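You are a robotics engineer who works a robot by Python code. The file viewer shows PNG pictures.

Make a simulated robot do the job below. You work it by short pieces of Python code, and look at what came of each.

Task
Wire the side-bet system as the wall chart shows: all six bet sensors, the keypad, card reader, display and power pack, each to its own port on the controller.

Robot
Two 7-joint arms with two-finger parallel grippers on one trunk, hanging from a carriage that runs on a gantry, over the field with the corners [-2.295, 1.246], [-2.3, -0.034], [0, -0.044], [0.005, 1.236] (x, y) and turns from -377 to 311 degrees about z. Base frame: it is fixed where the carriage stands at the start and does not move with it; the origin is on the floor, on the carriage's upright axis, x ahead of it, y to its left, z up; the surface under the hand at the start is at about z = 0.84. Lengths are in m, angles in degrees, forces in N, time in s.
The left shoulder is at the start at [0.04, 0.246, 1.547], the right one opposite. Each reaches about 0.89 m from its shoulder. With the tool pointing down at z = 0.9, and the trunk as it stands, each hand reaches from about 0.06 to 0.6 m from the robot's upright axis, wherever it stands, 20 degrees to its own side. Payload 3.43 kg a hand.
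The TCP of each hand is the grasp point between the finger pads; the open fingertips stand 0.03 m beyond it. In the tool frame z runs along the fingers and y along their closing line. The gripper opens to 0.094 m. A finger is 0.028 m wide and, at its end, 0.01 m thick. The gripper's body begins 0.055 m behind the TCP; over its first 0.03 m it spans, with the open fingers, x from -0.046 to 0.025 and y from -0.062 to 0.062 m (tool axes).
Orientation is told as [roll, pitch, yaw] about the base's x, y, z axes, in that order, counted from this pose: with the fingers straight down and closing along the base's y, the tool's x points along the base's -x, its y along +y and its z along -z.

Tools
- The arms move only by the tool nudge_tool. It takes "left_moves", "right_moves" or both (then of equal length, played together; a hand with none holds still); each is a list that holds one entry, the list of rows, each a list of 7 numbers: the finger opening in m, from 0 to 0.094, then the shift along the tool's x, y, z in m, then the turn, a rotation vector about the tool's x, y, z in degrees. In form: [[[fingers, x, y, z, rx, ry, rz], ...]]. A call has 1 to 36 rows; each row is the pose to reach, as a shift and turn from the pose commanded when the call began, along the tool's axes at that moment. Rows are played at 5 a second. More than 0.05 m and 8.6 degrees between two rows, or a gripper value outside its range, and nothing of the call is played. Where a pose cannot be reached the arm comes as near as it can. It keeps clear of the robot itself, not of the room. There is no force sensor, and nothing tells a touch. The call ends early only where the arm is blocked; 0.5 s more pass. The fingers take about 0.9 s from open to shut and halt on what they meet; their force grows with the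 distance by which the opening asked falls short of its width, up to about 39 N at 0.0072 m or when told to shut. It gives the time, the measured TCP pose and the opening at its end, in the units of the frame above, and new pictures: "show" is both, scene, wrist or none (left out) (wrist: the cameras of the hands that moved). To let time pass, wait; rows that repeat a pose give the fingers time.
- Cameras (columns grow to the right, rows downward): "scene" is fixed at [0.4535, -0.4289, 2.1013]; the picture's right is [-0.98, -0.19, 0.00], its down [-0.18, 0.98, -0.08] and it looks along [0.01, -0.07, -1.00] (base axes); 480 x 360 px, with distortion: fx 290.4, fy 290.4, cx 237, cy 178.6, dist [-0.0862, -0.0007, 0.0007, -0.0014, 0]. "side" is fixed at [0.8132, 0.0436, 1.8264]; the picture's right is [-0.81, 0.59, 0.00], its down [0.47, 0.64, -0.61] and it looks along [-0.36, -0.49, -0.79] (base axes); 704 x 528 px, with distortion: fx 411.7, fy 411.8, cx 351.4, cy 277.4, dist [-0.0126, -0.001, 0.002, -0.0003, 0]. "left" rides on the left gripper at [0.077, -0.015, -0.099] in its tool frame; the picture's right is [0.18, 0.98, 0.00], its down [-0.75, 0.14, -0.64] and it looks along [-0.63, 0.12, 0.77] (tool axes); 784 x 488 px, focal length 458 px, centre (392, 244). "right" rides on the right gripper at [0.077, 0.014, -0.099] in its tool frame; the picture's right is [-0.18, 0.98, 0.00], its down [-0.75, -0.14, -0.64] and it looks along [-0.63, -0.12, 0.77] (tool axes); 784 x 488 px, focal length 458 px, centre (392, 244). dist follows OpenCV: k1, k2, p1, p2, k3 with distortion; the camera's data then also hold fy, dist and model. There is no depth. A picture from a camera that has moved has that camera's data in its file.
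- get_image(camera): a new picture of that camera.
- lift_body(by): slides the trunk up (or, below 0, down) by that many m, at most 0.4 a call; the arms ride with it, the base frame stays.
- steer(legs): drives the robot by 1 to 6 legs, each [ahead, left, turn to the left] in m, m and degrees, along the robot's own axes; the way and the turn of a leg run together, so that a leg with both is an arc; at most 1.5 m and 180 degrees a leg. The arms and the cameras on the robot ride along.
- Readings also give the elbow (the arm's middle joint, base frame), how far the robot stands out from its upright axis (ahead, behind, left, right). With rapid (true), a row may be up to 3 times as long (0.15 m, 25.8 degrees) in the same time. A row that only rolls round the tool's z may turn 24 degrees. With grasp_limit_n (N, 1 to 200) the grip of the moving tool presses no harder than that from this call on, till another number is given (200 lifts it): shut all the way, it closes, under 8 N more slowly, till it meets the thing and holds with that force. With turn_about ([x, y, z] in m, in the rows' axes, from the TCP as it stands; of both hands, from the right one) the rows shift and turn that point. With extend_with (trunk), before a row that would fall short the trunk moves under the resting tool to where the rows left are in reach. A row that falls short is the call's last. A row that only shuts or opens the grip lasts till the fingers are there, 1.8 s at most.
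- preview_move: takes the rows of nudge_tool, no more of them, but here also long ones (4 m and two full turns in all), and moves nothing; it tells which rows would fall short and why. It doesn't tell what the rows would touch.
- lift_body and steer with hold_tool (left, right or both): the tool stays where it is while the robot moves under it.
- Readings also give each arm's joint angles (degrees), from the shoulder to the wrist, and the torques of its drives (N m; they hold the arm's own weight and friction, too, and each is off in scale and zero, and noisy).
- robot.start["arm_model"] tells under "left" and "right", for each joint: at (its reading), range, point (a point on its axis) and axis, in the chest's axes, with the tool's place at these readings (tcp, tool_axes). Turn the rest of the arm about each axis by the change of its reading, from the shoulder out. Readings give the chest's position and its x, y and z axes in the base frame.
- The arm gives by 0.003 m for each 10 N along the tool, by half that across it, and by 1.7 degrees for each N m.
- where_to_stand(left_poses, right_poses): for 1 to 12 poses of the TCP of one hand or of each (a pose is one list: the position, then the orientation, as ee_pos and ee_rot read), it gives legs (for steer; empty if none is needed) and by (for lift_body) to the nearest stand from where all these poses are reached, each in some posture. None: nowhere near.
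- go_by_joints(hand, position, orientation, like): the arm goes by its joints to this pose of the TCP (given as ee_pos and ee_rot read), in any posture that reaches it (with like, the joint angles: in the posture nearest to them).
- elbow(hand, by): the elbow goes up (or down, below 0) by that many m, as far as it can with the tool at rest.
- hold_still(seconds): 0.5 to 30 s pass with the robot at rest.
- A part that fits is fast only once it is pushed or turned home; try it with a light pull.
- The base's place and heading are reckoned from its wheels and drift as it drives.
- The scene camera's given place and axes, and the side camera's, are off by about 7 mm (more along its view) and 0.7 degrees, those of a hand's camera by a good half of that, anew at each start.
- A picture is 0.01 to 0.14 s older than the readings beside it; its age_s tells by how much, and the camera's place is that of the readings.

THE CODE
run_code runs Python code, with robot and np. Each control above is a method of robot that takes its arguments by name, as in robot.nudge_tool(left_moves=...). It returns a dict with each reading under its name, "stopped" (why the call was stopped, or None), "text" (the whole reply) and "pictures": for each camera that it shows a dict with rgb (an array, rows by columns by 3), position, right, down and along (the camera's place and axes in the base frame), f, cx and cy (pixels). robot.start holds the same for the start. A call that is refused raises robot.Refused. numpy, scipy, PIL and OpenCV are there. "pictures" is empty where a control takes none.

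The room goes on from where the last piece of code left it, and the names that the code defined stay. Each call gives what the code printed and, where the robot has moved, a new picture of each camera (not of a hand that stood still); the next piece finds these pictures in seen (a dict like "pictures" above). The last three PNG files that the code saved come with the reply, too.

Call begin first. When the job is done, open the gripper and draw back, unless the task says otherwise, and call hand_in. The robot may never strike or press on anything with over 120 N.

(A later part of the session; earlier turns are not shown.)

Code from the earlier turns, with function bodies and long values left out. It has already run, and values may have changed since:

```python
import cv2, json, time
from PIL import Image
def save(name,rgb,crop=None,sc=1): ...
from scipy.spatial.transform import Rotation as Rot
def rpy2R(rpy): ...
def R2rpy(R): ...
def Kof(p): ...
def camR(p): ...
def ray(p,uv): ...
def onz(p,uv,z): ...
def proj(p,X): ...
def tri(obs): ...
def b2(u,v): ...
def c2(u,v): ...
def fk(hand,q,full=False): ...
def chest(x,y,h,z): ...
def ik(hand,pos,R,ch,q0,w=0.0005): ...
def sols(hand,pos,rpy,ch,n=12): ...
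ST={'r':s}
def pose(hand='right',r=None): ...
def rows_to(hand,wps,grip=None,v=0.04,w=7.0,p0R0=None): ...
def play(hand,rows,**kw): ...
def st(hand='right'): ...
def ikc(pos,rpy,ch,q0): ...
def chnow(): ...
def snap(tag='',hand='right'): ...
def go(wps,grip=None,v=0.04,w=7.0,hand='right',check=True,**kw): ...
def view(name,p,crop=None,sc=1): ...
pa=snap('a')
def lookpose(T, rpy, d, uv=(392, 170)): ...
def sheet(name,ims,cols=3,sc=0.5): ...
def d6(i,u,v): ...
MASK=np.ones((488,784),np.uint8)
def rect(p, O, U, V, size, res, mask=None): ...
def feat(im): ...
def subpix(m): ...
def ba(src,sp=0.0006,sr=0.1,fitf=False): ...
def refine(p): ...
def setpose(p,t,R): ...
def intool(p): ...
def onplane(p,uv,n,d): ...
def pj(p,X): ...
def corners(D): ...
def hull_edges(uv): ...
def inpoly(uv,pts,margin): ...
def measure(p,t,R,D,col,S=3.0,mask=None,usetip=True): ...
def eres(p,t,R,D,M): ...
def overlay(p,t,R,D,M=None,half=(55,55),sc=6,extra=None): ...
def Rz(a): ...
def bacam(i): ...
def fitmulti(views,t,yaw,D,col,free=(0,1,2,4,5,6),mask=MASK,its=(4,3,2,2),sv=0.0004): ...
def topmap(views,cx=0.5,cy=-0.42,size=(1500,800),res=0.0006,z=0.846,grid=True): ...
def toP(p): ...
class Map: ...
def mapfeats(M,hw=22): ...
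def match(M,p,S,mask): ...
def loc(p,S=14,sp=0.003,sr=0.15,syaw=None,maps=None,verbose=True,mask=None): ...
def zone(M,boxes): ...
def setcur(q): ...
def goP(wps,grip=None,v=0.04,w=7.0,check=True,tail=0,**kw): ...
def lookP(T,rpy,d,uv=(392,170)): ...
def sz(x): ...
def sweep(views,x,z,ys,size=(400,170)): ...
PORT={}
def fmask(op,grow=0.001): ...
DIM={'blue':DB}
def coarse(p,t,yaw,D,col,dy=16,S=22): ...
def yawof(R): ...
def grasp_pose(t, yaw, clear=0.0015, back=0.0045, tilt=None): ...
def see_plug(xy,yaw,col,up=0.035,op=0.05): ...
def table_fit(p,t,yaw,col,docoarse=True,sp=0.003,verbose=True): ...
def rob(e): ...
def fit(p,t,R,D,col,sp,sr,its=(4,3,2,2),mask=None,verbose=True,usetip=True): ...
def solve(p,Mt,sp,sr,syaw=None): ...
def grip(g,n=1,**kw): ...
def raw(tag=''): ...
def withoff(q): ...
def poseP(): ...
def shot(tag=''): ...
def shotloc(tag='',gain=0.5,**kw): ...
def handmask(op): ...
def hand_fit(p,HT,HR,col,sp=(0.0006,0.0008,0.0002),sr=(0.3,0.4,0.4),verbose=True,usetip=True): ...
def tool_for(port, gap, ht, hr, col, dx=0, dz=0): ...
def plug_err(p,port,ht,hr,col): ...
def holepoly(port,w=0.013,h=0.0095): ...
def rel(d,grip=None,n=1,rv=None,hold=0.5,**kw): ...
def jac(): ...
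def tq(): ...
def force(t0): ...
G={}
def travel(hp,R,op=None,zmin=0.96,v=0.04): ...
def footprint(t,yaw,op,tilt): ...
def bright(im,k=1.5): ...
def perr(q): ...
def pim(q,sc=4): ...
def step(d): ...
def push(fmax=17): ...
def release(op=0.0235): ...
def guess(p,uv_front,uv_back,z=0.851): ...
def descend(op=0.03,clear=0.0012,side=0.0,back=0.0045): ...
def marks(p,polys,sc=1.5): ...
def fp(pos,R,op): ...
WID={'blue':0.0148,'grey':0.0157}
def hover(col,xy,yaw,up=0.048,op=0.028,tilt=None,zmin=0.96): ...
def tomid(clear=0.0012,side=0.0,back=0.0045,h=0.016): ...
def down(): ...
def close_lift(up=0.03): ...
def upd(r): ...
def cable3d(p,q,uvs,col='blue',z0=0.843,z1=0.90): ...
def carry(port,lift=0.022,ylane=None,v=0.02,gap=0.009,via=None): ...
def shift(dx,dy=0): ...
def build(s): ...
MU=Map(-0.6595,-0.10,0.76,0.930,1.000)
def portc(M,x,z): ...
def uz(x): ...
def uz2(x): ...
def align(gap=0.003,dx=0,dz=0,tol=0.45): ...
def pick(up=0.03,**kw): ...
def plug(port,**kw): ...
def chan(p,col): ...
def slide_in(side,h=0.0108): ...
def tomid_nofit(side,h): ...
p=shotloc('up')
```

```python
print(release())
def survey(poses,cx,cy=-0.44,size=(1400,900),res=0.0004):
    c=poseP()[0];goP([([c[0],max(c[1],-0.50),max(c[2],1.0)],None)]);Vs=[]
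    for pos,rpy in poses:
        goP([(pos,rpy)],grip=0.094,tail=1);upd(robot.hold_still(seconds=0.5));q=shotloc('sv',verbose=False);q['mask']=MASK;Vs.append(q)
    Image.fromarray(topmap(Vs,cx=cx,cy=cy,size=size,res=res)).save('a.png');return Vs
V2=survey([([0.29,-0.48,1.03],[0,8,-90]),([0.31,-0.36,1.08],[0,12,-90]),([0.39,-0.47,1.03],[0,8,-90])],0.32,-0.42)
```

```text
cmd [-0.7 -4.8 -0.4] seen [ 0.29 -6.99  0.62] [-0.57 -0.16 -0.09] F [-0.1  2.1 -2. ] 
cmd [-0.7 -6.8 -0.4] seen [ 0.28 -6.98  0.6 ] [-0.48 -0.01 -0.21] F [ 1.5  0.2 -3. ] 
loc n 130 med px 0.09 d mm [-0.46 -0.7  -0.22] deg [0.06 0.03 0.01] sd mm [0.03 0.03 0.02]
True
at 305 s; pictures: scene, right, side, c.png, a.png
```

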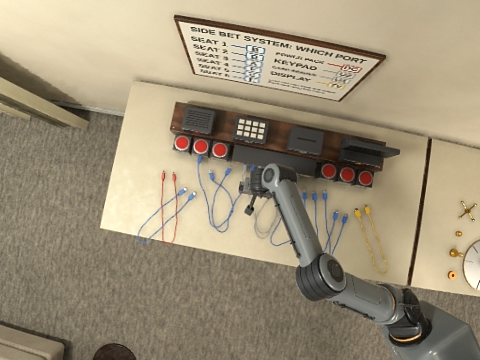

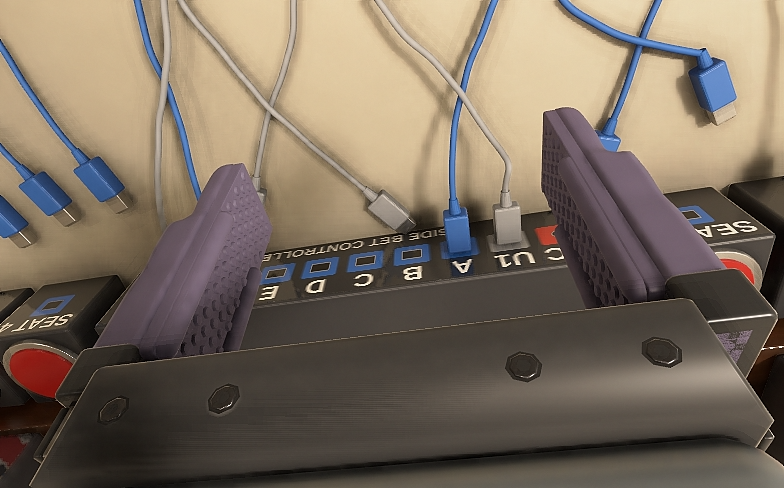

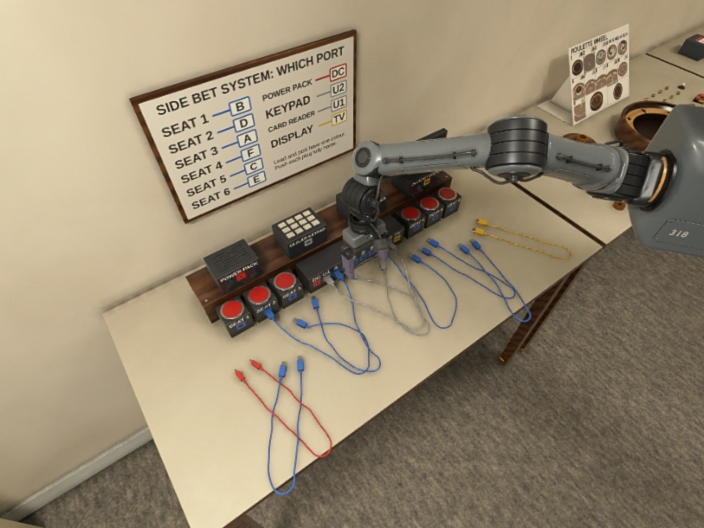

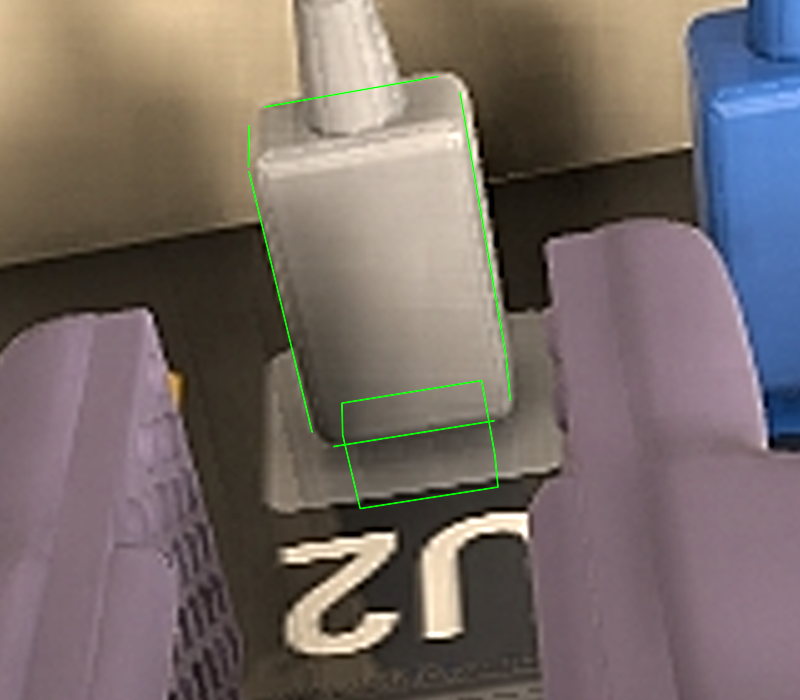

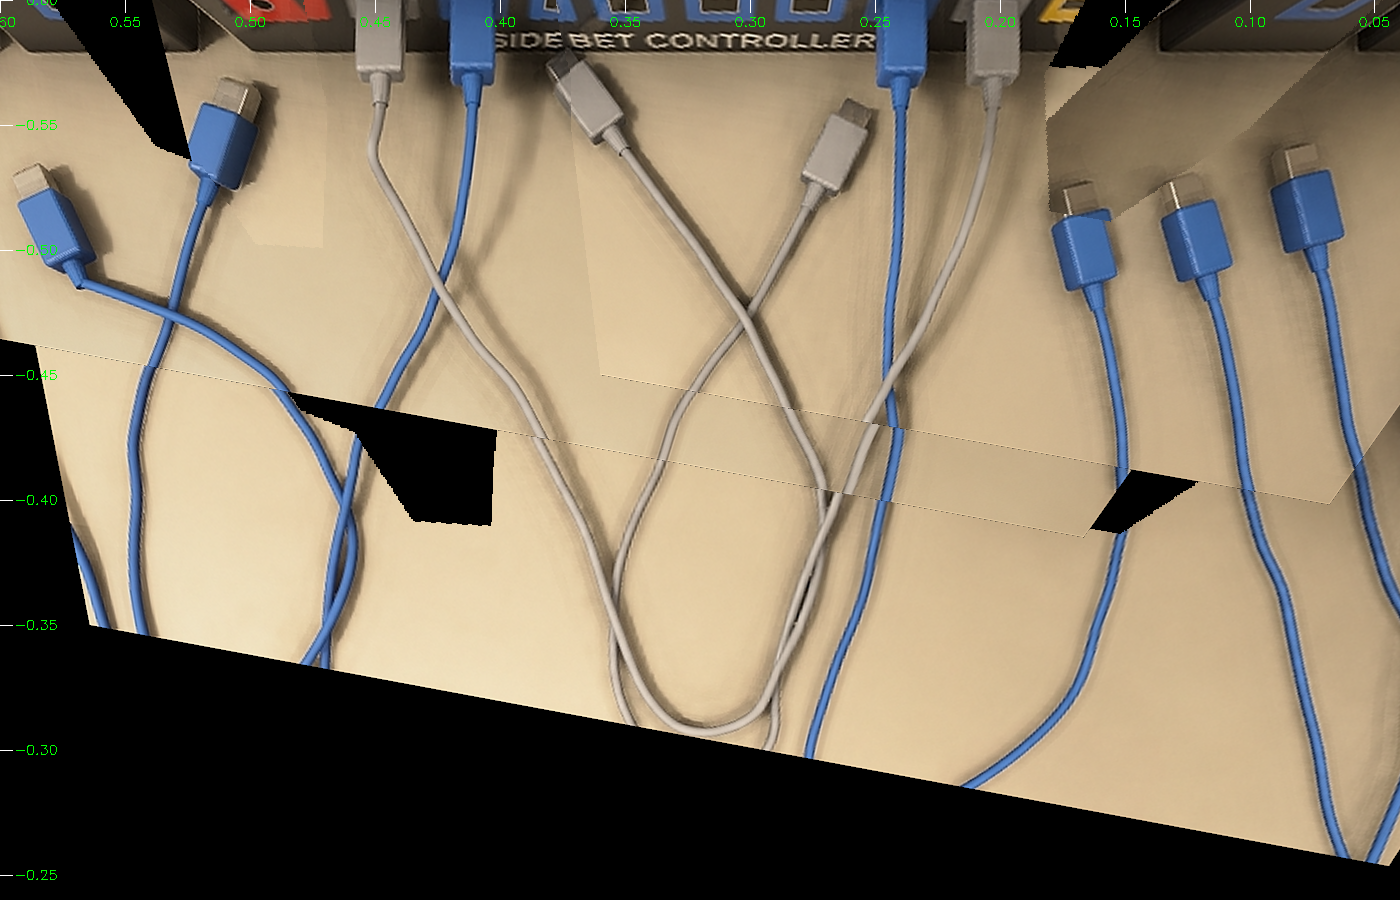

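```python
xy,yw=guess(V2[2],(402,220),(376,197));print(xy,yw)
hover('grey',xy,yw,op=0.025,tilt=9,up=0.055,zmin=0.98)
pos,R=grasp_pose(G['t'],G['yaw'],0.0012,0.011,9)
def hullpts(pos,R,op):
    out={}
    for nm,parts in dict(tip=[(0.0135,0,0.028),(0.012,0.010,0.028)],thick=[(0.0145,0,0.003),(0.012,0.017,0.003)],base=[(0.016,0.0,-0.038),(0.016,0.023,-0.038)]).items():
        out[nm]=pos+np.array([[a*xx,sg*(op/2+b),c] for sg in(-1,1) for a in(-1,1) for xx,b,c in parts])@R.T
    out['body']=pos+np.array([[a,b,-0.055] for a in(-0.046,0.025) for b in(-0.062,0.062)])@R.T
    return out
for k,v in hullpts(pos,R,0.025).items(): print(k,'min y',v[np.argmin(v[:,1])],'x range',v[:,0].min().round(4),v[:,0].max().round(4),'min z',v[:,2].min().round(4))
```

```text
[ 0.3727 -0.5663] -55.10443026523989
loc n 111 med px 0.08 d mm [-0.85  0.27 -0.3 ] deg [ 0.03 -0.01 -0.04] sd mm [0.02 0.04 0.02]
fit n 105 mad 0.22 d mm [ 0.19  0.15 -0.  ] deg [-0.  0.  1.]
plug [ 0.372  -0.5695  0.8471] -54.1
tip min y [ 0.3465 -0.5727  0.8467] x range 0.3326 0.3829 min z 0.8427
thick min y [ 0.3385 -0.5736  0.8714] x range 0.3246 0.3863 min z 0.8672
base min y [ 0.3322 -0.5752  0.9125] x range 0.3137 0.3897 min z 0.9075
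body min y [ 0.3266 -0.6125  0.934 ] x range 0.2855 0.427 min z 0.9229
at 309 s; pictures: scene, right, side, a.png
```

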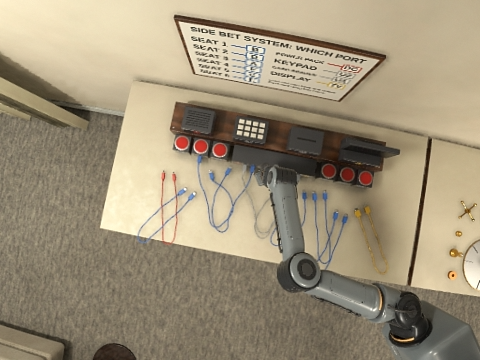

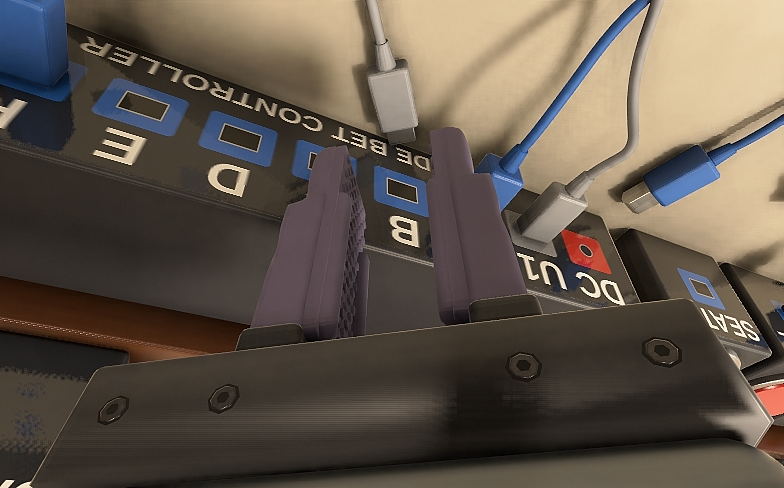

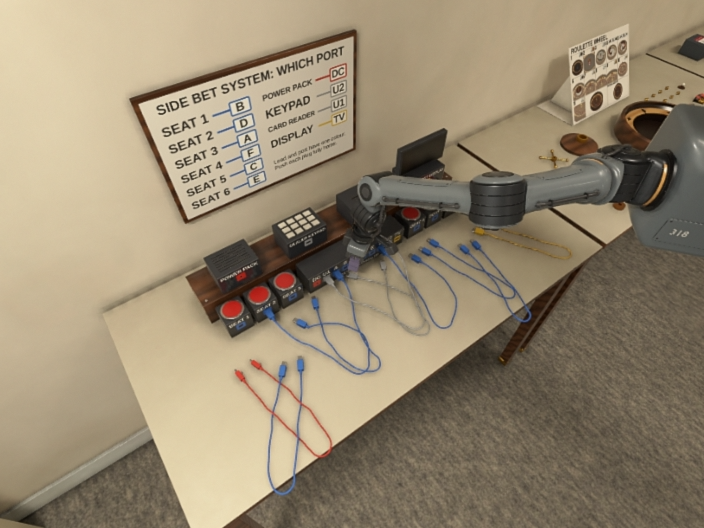

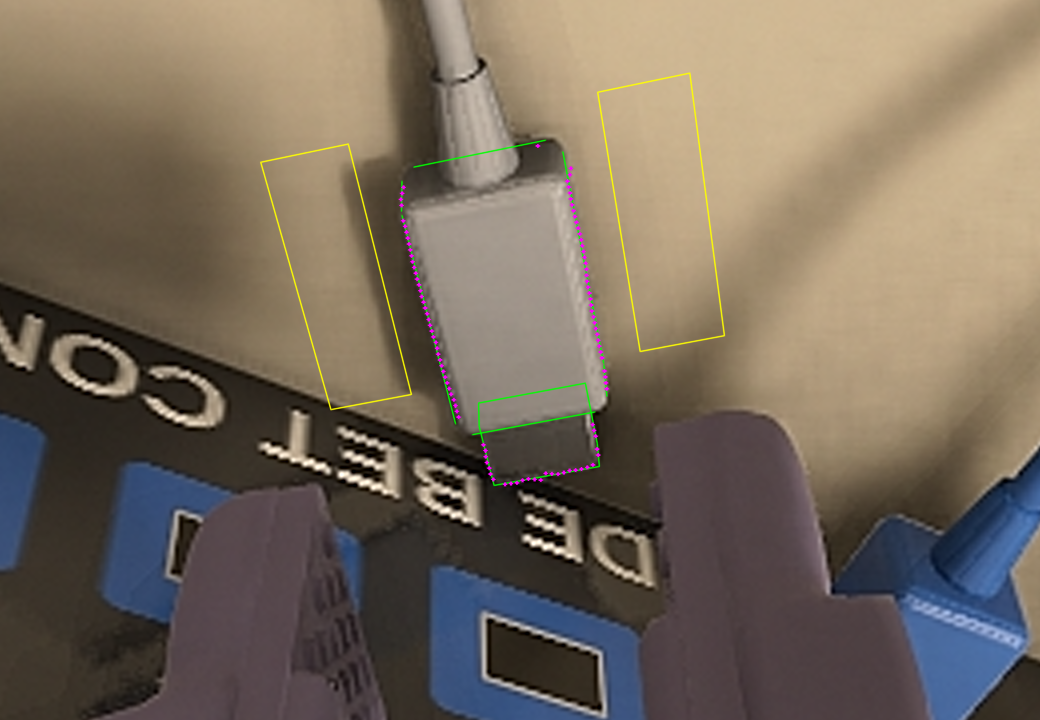

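```python
tomid(back=0.011);down()
def close_only():
    col=G['col'];grip(0.0,grasp_limit_n=12);grip(0.0,3,grasp_limit_n=200);o=ST['r']['right_opening'];print('opening',o)
    if col in WID and abs(o-WID[col])>0.0005: raise RuntimeError('odd width')
def hand_update():
    col=G['col'];p=shotloc('lift')
    ht=G['ht'].copy();ht[1]=-0.0006;hr=G['hr'];tl=np.arctan2(hr[2,0],-hr[0,0]);hr=Rot.from_euler('y',tl).as_matrix()@np.diag([-1.,1,-1])
    ht,hr,M=hand_fit(p,ht,hr,col,sp=(0.0006,0.0003,0.0002),sr=(0.2,0.4,0.2));print('in hand',ht,'pitch',np.degrees(tl).round(2))
    G.update(ht=ht,hr=hr,pl=p)
    sheet('a.png',[G['im0'],overlay(intool(p),ht,hr,DIM[col],M,half=(60,70),sc=5)],2,1)
close_only();rel([-0.008,0.012,0.006],n=3);rel([-0.012,0.03,0.03],n=4);hand_update()
```

```text
fit n 110 mad 0.42 d mm [-0.51  0.1   0.  ] deg [ 0.   0.  -0.5]
plug moved [-0.2  0.5  0. ] -0.5
fit n 99 mad 0.50 d mm [-0.24 -0.11  0.  ] deg [0.  0.  0.5]
down: off by mm [ 0.55 -0.87 -0.19] plug moved [-0.2  0.1 -0. ] 0.5 True
opening 0.0155
loc n 59 med px 0.08 d mm [-0.03  0.93  0.05] deg [-0.03  0.02  0.01] sd mm [0.08 0.09 0.08]
fit n 39 mad 0.39 d mm [-0.07  0.03 -0.02] deg [-0.  0.  0.]
in hand [-0.0232 -0.0006  0.0293] pitch 9.13
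at 317 s; pictures: scene, right, side, a.png
```

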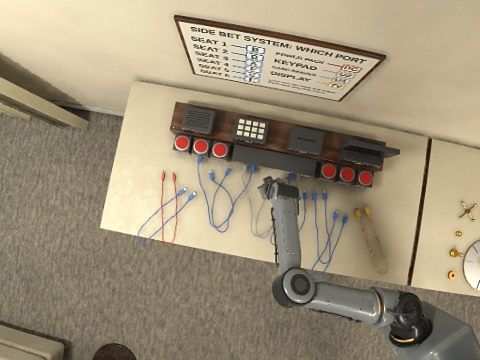

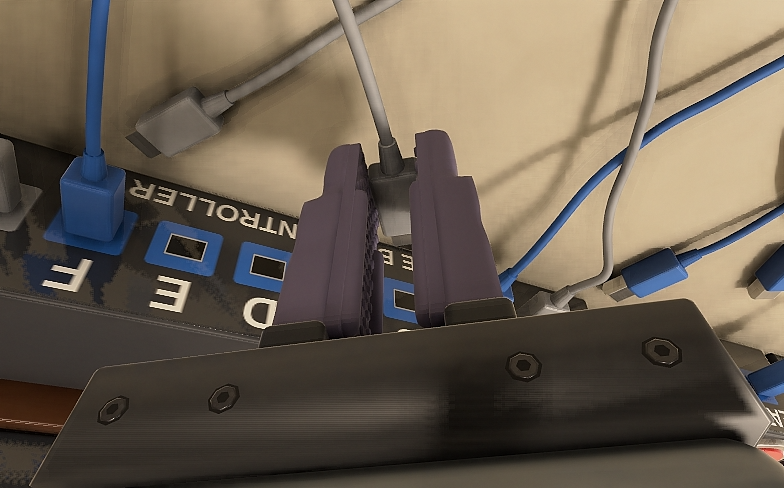

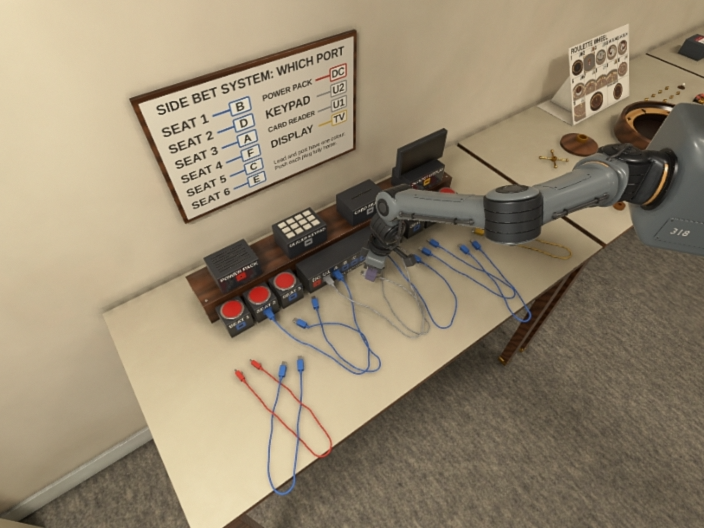

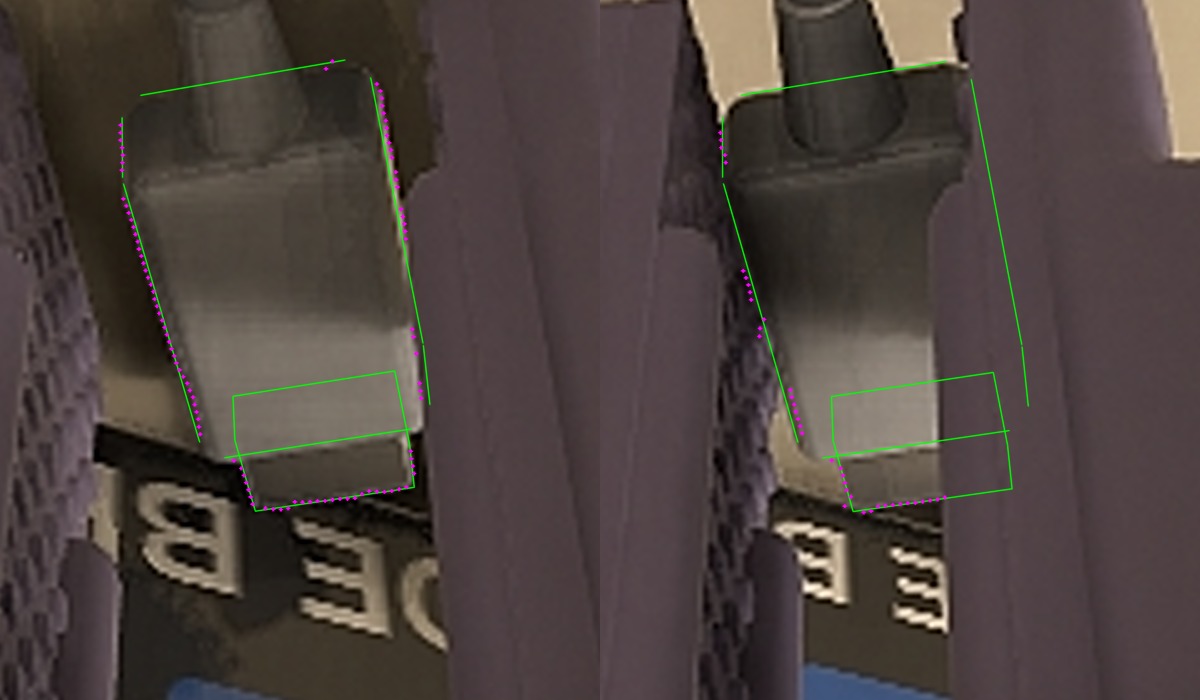

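```python
G['port']='CR';pos,R=tool_for('CR',0.009,G['ht'],G['hr'],'grey');print(pos)
c=poseP()[0];goP([([c[0]-0.02,c[1],0.97],None),([0.23,-0.50,pos[2]+0.005],R)],v=0.015,w=5);upd(robot.hold_still(seconds=0.5));q=shotloc('x')
sd=robot.get_image(camera='side')['pictures']['side'];save('a.png',sd['rgb'],(290,190,490,370),6)
```

```text
[ 0.2184 -0.6149  0.9861]
loc n 198 med px 0.09 d mm [ 1.49 -0.18 -0.7 ] deg [ 0.13  0.08 -0.1 ] sd mm [0.04 0.06 0.05]
at 321 s; pictures: scene, right, side, a.png
```

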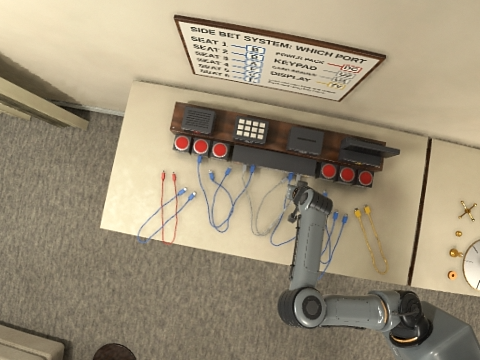

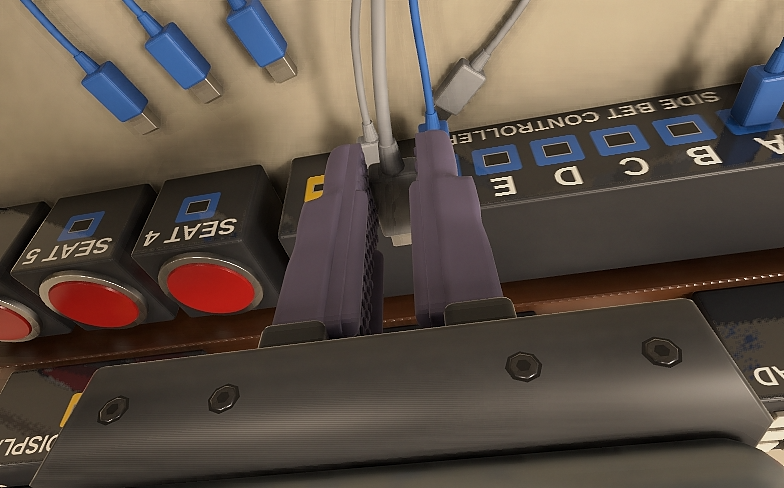

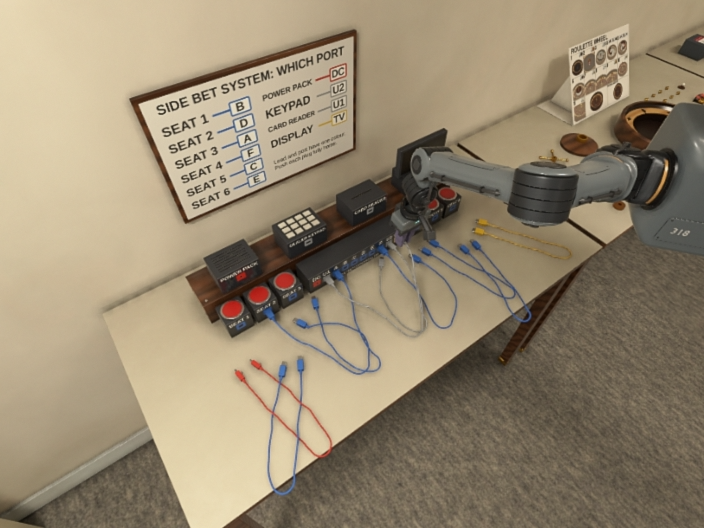

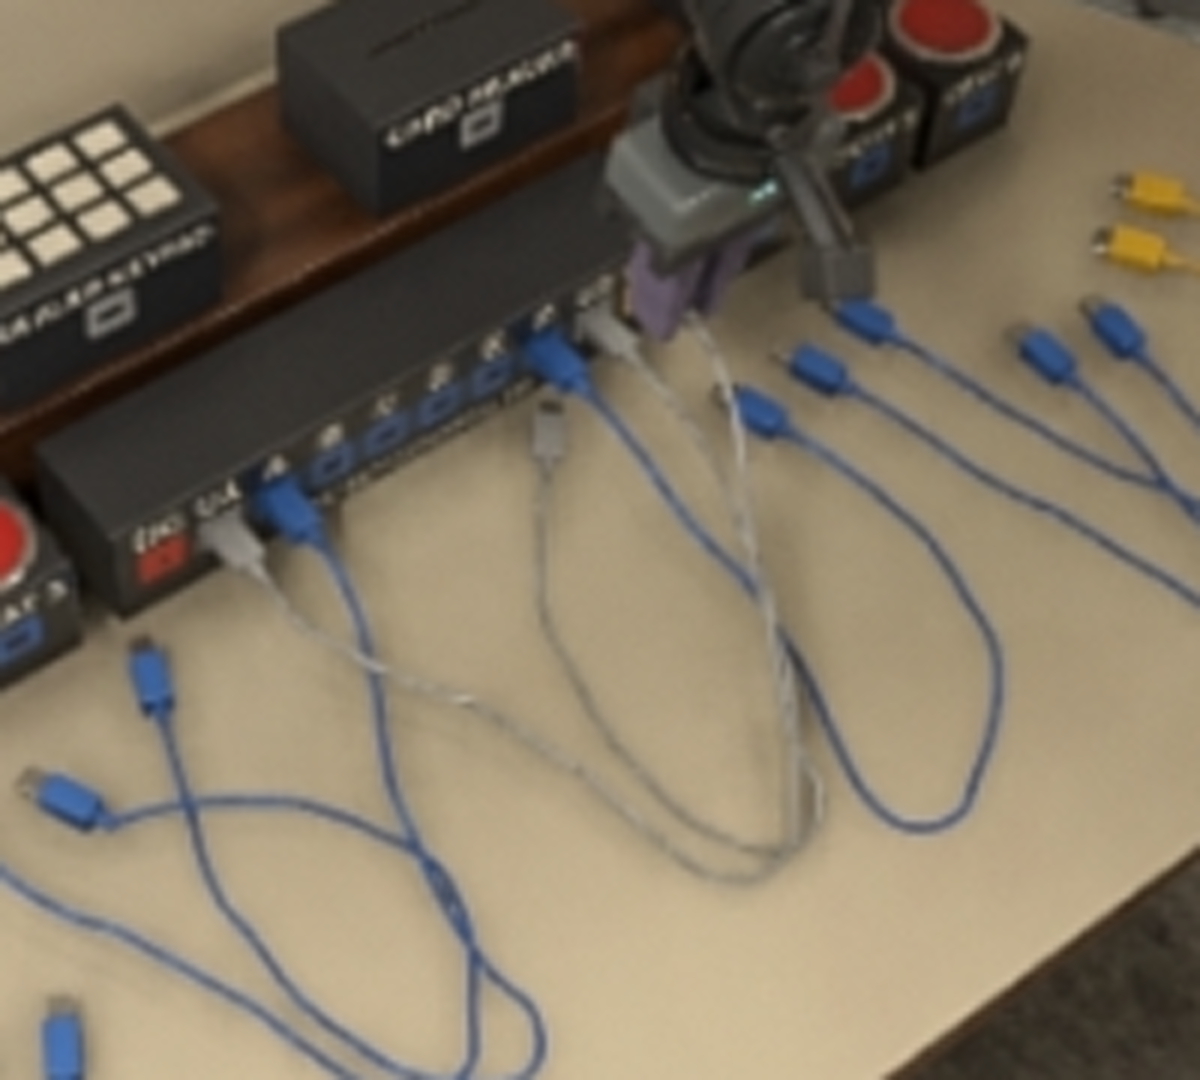

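```python
ok=plug('CR',lift=0.004,v=0.015)
```

```text
loc n 41 med px 0.06 d mm [ 0.42  0.56 -0.3 ] deg [-0.09  0.01  0.01] sd mm [0.06 0.12 0.09]
over [ 0.1 22.8  3.4]
loc: too few 1
align [-1.4   7.08  0.84] [ 0.24 -0.12 -0.12] False
Traceback (most recent call last):
  File "code65", line 1, in <module>
    ok=plug('CR',lift=0.004,v=0.015)
  File "code55", line 17, in plug
    carry(port,**kw);align();ok=push();print('home:',ok)
                     ~~~~~^^
  File "code55", line 5, in align
    if not q['located']: raise RuntimeError('not located')
                         ^^^^^^^^^^^^^^^^^^^^^^^^^^^^^^^^^
RuntimeError: not located
at 325 s; pictures: scene, right, side
```

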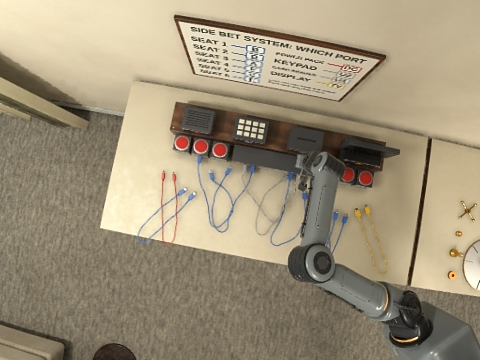

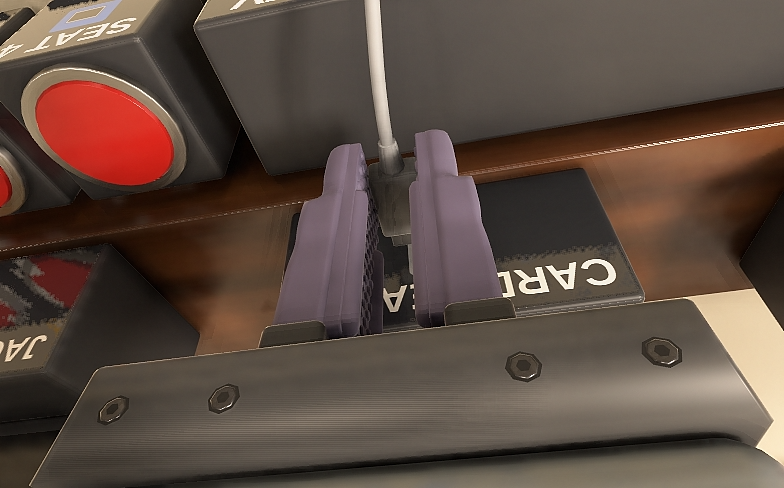

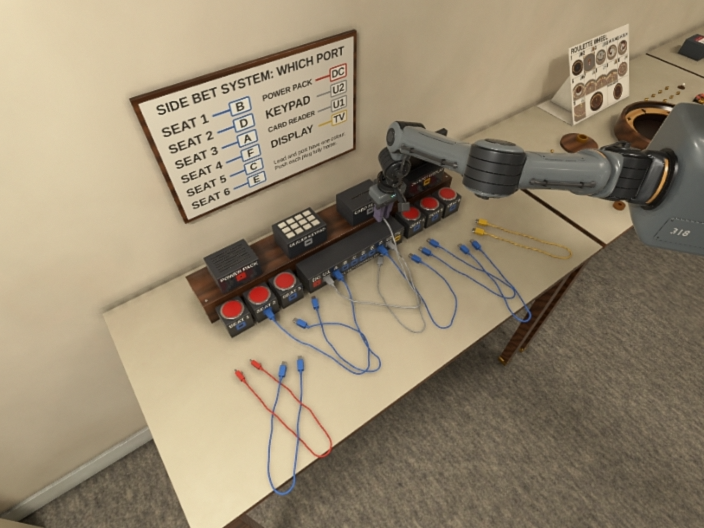

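```python
for n,x in(('PP',0.6564),('KP',0.4469),('CR',0.2285)): PORT[n],w_=portc(MU,x,0.9615);print(n,PORT[n],w_)
def uz(x): return (x-0.057,x+0.057,0.972,0.988)
ZU=[f(x) for x in(0.6564,0.4469,0.2285) for f in(uz,uz2)];zone(MU,ZU);mapfeats(MU,hw=18);print(len(MU.pts))
im=MU.im.copy()
for n in('PP','KP','CR'):
    u,v=MU.uv(PORT[n]);cv2.drawMarker(im,(int(round(u)),int(round(v))),(0,255,0),cv2.MARKER_CROSS,60,1)
save('b.png',np.vstack([im[:,100:1500],im[:,1400:2800]]))
q=shotloc('x');print(perr(q))
save('a.png',marks(q,holepoly('CR',0.025,0.022)))
```

```text
PP [ 0.6564 -0.6595  0.9619] [25.1273 22.2013]
KP [ 0.447  -0.6595  0.9614] [25.0695 22.0577]
CR [ 0.2285 -0.6595  0.961 ] [25.0244 22.0434]
210
loc n 8 med px 0.02 d mm [ 1.32  0.92 -0.21] deg [ 0.01 -0.02  0.01] sd mm [0.22 0.57 0.4 ]
(array([-10.7871,   8.0011,   0.6205]), array([ 0.2518, -0.135 , -0.1021]))
at 325 s; pictures: b.png, a.png
```

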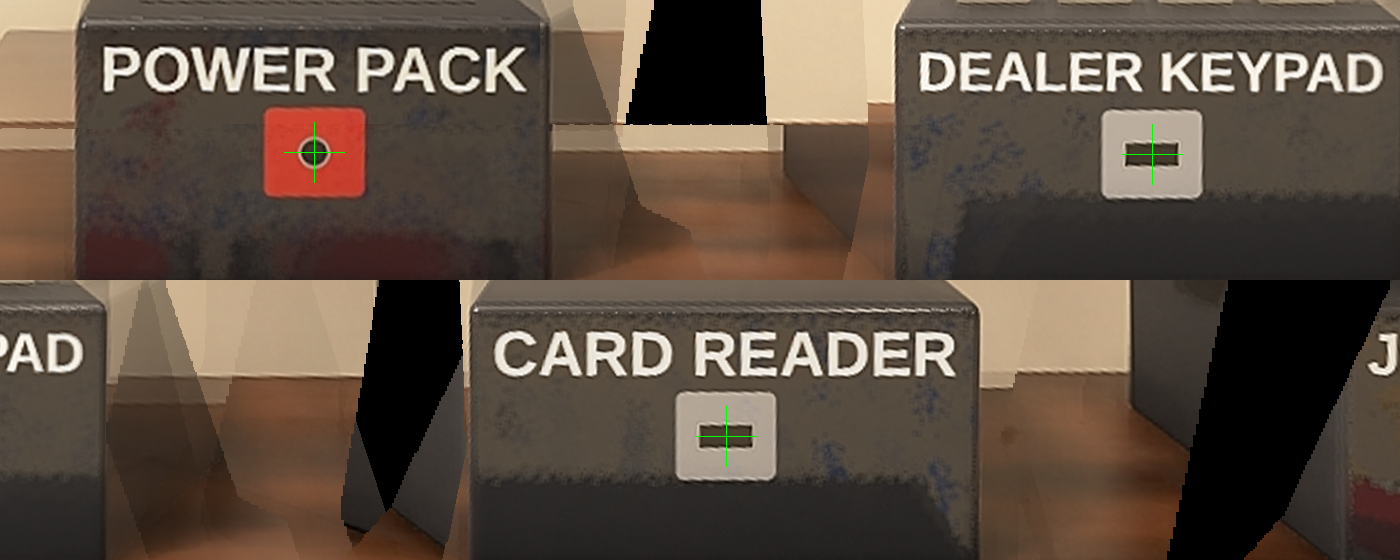

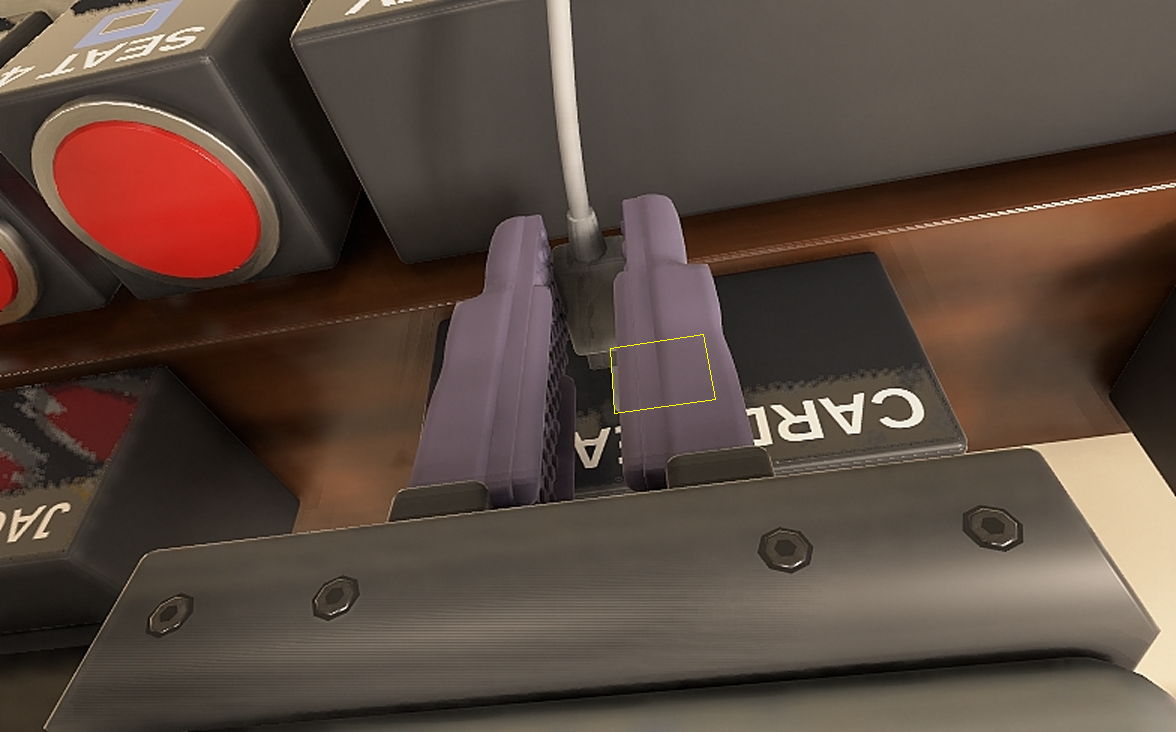

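```python
def fmask2(p):
    op=p['open'];m=np.ones((488,784),np.uint8);pt_=intool(pa)
    cv2.fillPoly(m,[np.array([(0,488),(25,488),(60,400),(92,363),(700,294),(784,420),(784,488)])],0)
    for sg in(-1,1):
        B_=np.array([[a*0.0135,sg*(op/2+b),c] for a in(-1,1) for b in(0.0,0.018) for c in(-0.042,-0.056)]);cv2.fillConvexPoly(m,cv2.convexHull(np.round(pj(pt_,B_)[0]).astype(np.int32)),0)
    im=cv2.GaussianBlur(p['rgb'],(0,0),1).astype(np.float32);r,g,b=im[...,0],im[...,1],im[...,2]
    pur=((r>g*1.07+1)&(b>g*0.99)&(r<g*1.7)).astype(np.uint8);pur=cv2.dilate(cv2.morphologyEx(pur,cv2.MORPH_CLOSE,np.ones((9,9),np.uint8)),np.ones((5,5),np.uint8))
    m[(fmask(op)==0)&(pur>0)]=0;m[fmask(op,-0.002)==0]&=1-pur[fmask(op,-0.002)==0]
    return m
def raw(tag=''):
    q=toP(refine(snap(tag)));q['mask']=fmask2(q);return q
def mapfeats(M,hw=22,dist=20,thr=0.06):
    g=M.F;ok=cv2.erode(M.ok,np.ones((2*hw+9,2*hw+9),np.uint8),borderValue=0)*M.zone
    ev=cv2.cornerMinEigenVal(g,2*hw-11,3);pts=[];ev=ev*ok;th=ev.max()*thr
    while len(pts)<900:
        _,mx,_,(x,y)=cv2.minMaxLoc(ev)
        if mx<th: break
        pts.append((x,y));cv2.circle(ev,(x,y),dist,0,-1)
    M.pts=np.array(pts);M.hw=hw
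mapfeats(MU,hw=18,dist=13);print(len(MU.pts))
goP([tool_for('CR',0.009,G['ht'],G['hr'],'grey')],v=0.006);upd(robot.hold_still(seconds=0.5));align()
q=shotloc('x');im=marks(q,holepoly('CR',0.013,0.006));cs,_=cv2.findContours(cv2.resize(q['mask'],None,fx=1.5,fy=1.5,interpolation=cv2.INTER_NEAREST),cv2.RETR_LIST,cv2.CHAIN_APPROX_NONE);cv2.drawContours(im,cs,-1,(0,255,0),1)
for m in q['Mt']: cv2.circle(im,(int(m[3]*1.5),int(m[4]*1.5)),2,(255,0,0),-1)
save('a.png',im);save('b.png',pim(q,7))
```

```text
429
loc n 29 med px 0.05 d mm [-0.16 -0.58 -0.4 ] deg [ 0.03  0.03 -0.05] sd mm [0.07 0.08 0.03]
align [ 0.13  9.92 -0.71] [ 0.25 -0.13 -0.21] True
align [-0.19  3.    0.15] [-0.12 -0.26 -0.17] True
fit n 24 mad 0.13 d mm [ 0.05 -0.16  0.01] deg [-0.   0.   0.1]
loc n 33 med px 0.03 d mm [ 0.16 -0.29  0.05] deg [ 0.03 -0.04 -0.02] sd mm [0.07 0.07 0.09]
at 328 s; pictures: scene, right, side, a.png, b.png
```

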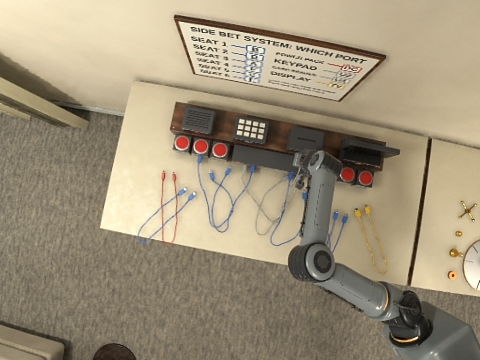

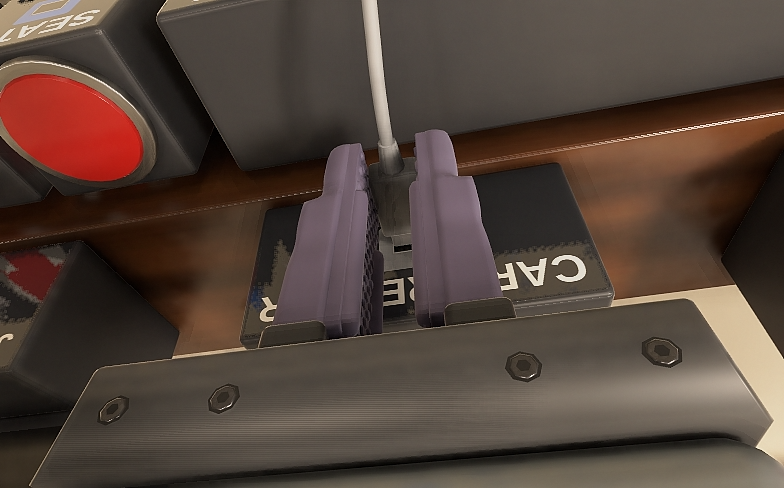

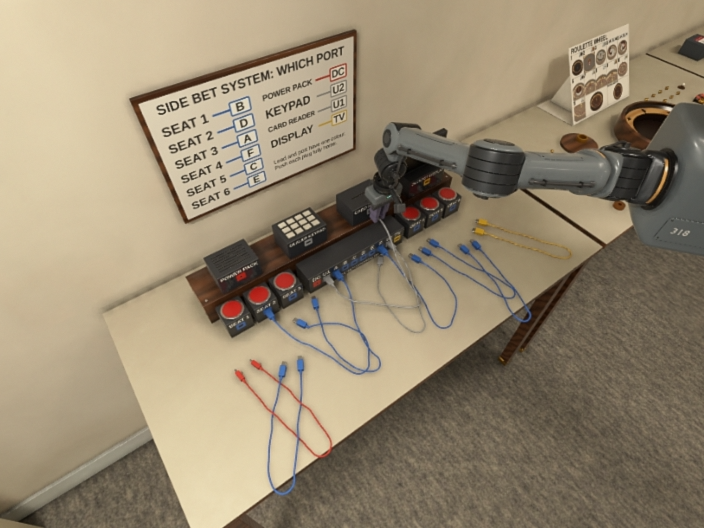

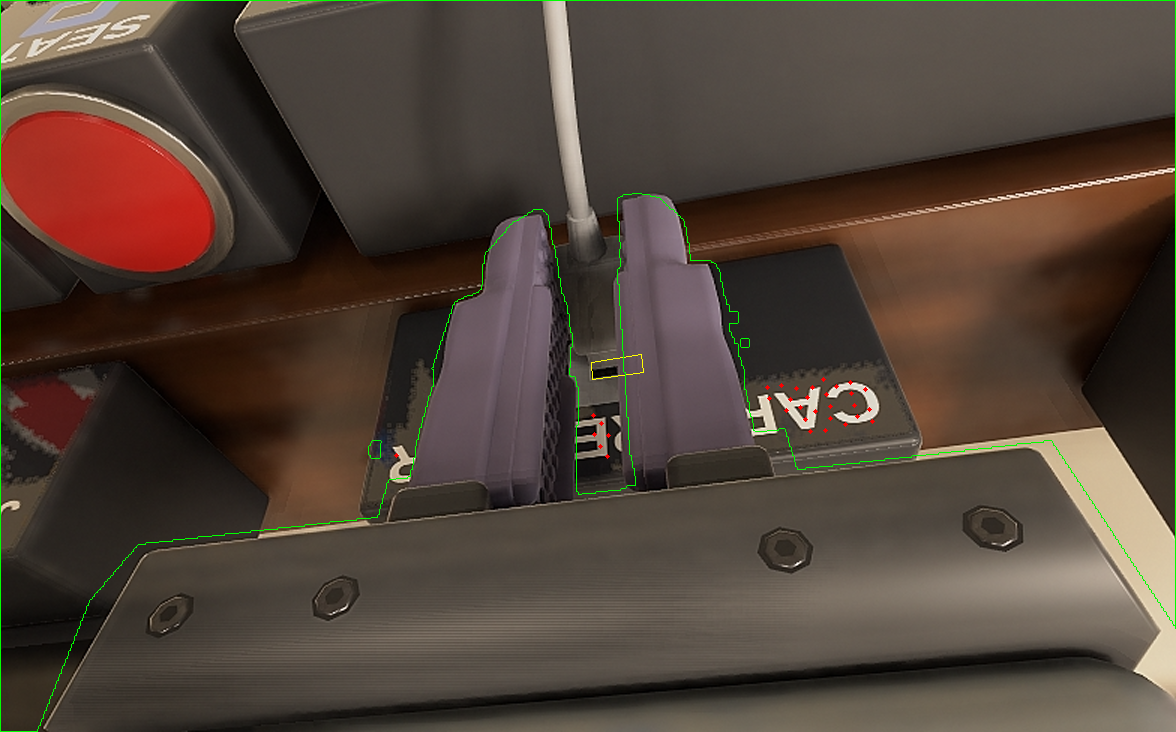

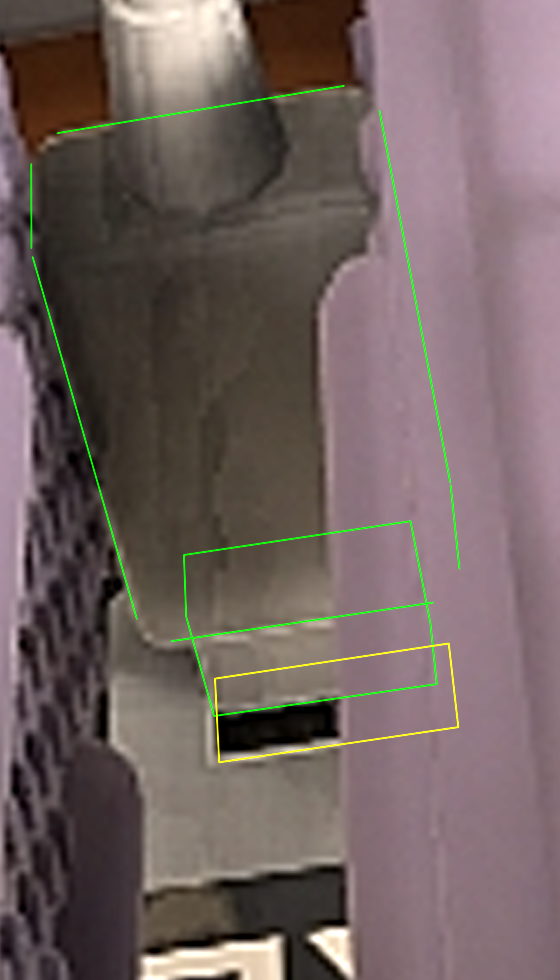

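```python
ok=push();print(ok)
```

```text
cmd [-0.1  0.   0. ] seen [-0.9   1.02  0.09] [ 0.14 -0.29 -0.16] F [ 0.2 -1.   1.9] 
cmd [ 0.6 -3.  -0. ] seen [ 0.24 -0.49  0.1 ] [ 0.22 -0.22 -0.21] F [ 1.1 -2.9  1.1] 
cmd [ 0.6 -6.  -0. ] seen [ 0.33 -1.76  0.08] [ 0.49 -0.21 -0.23] F [ 1.3 -5.7  0.4] 
cmd [ 0.6 -9.  -0. ] seen [ 0.31 -3.24  0.04] [ 0.53 -0.22 -0.21] F [ 1.1 -9.2 -2.3] 
cmd [  0.6 -12.   -0. ] seen [ 0.28 -6.68  0.04] [ 0.46 -0.29 -0.14] F [ 0.6 -7.4 -1.9] 
cmd [  0.6 -15.   -0. ] seen [ 0.28 -7.57  0.  ] [ 0.64 -0.26 -0.11] F [  1.2 -10.8  -2.4] 
cmd [  0.6 -18.   -0. ] seen [ 0.28 -7.59 -0.03] [ 1.07 -0.17 -0.15] F [  2.7 -15.8  -2.7] 
True
at 337 s; pictures: scene, right, side, b.png
```

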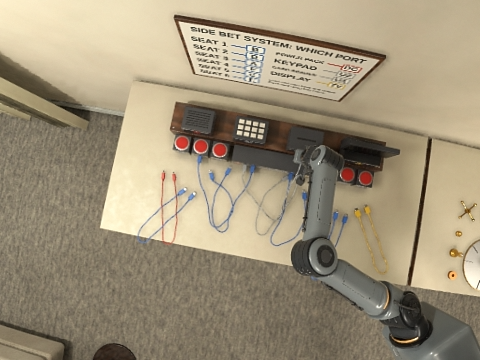

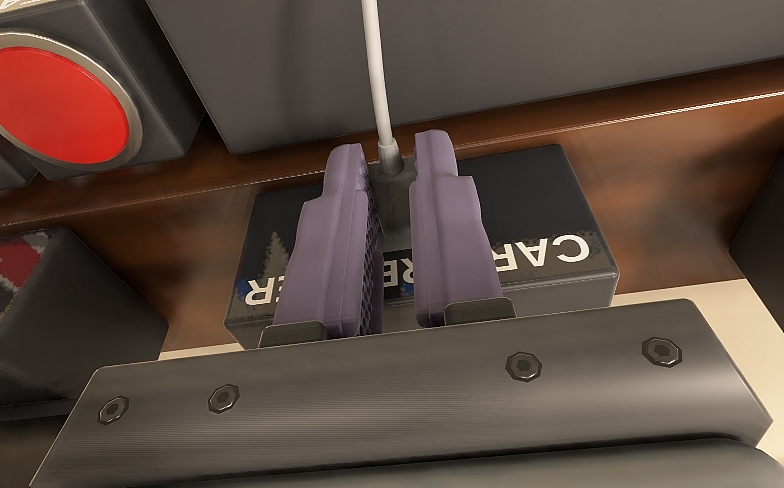

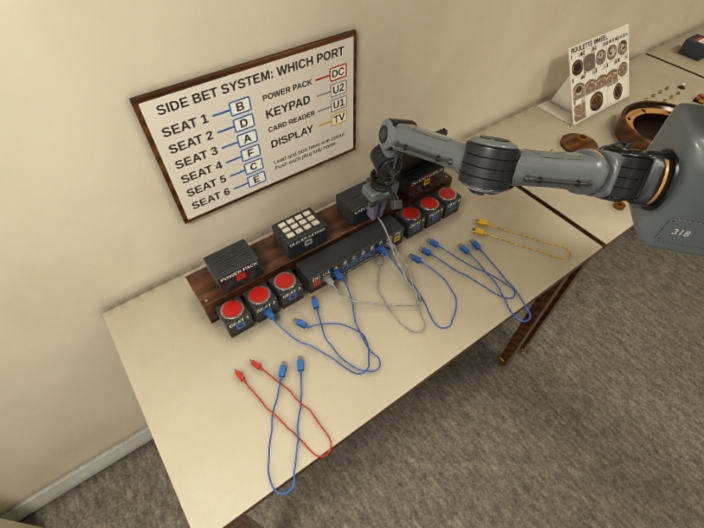

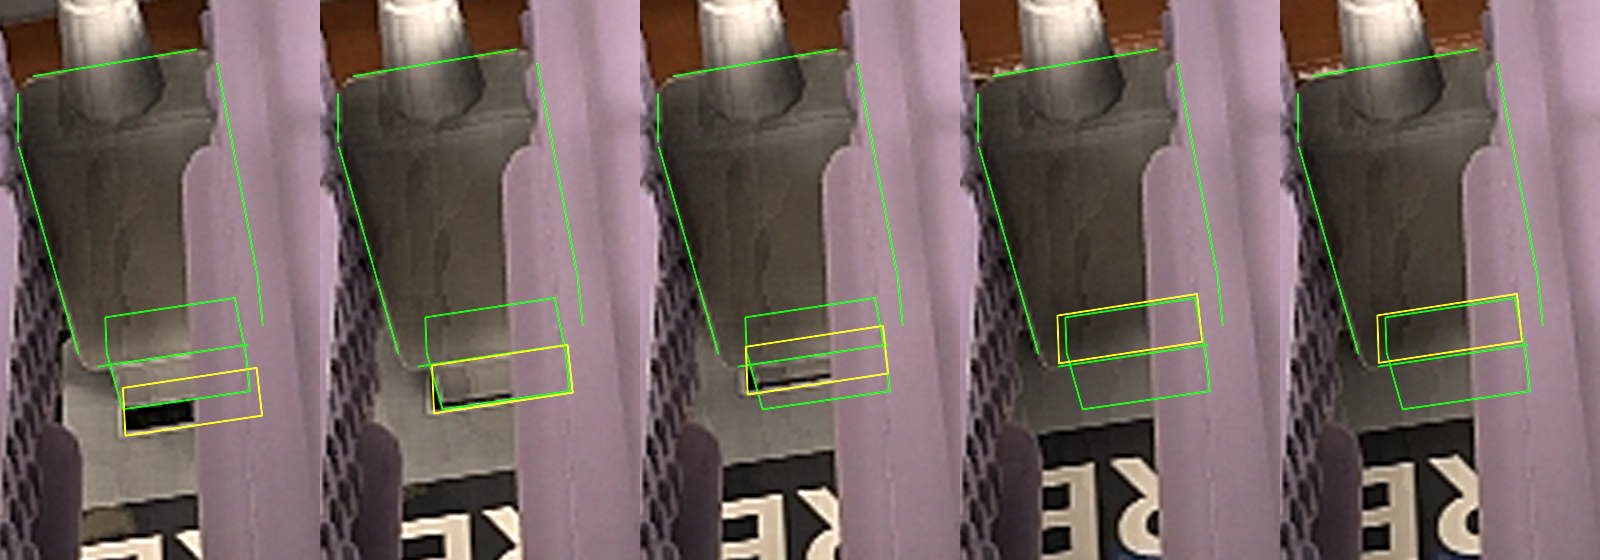

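```python
print(release())
V2=survey([([0.29,-0.48,1.05],[0,8,-90]),([0.31,-0.33,1.10],[0,14,-90]),([0.39,-0.45,1.05],[0,8,-90])],0.32,-0.42)
sheet('b.png',[p['rgb'][::-1,::-1] for p in V2[:2]],2,1)
```

```text
cmd [ 0.6 -5.3 -0. ] seen [ 0.24 -7.48  0.16] [-0.43 -0.34 -0.14] F [-1.6  6.5  5.5] 
cmd [ 0.6 -7.3 -0. ] seen [ 0.24 -7.44  0.11] [-0.15 -0.26 -0.19] F [-0.8  2.8  4. ] 
loc n 44 med px 0.04 d mm [ 0.09 -0.84 -0.41] deg [ 0.02 -0.07  0.01] sd mm [0.11 0.11 0.09]
True
at 349 s; pictures: scene, right, side, c.png, a.png, b.png
```

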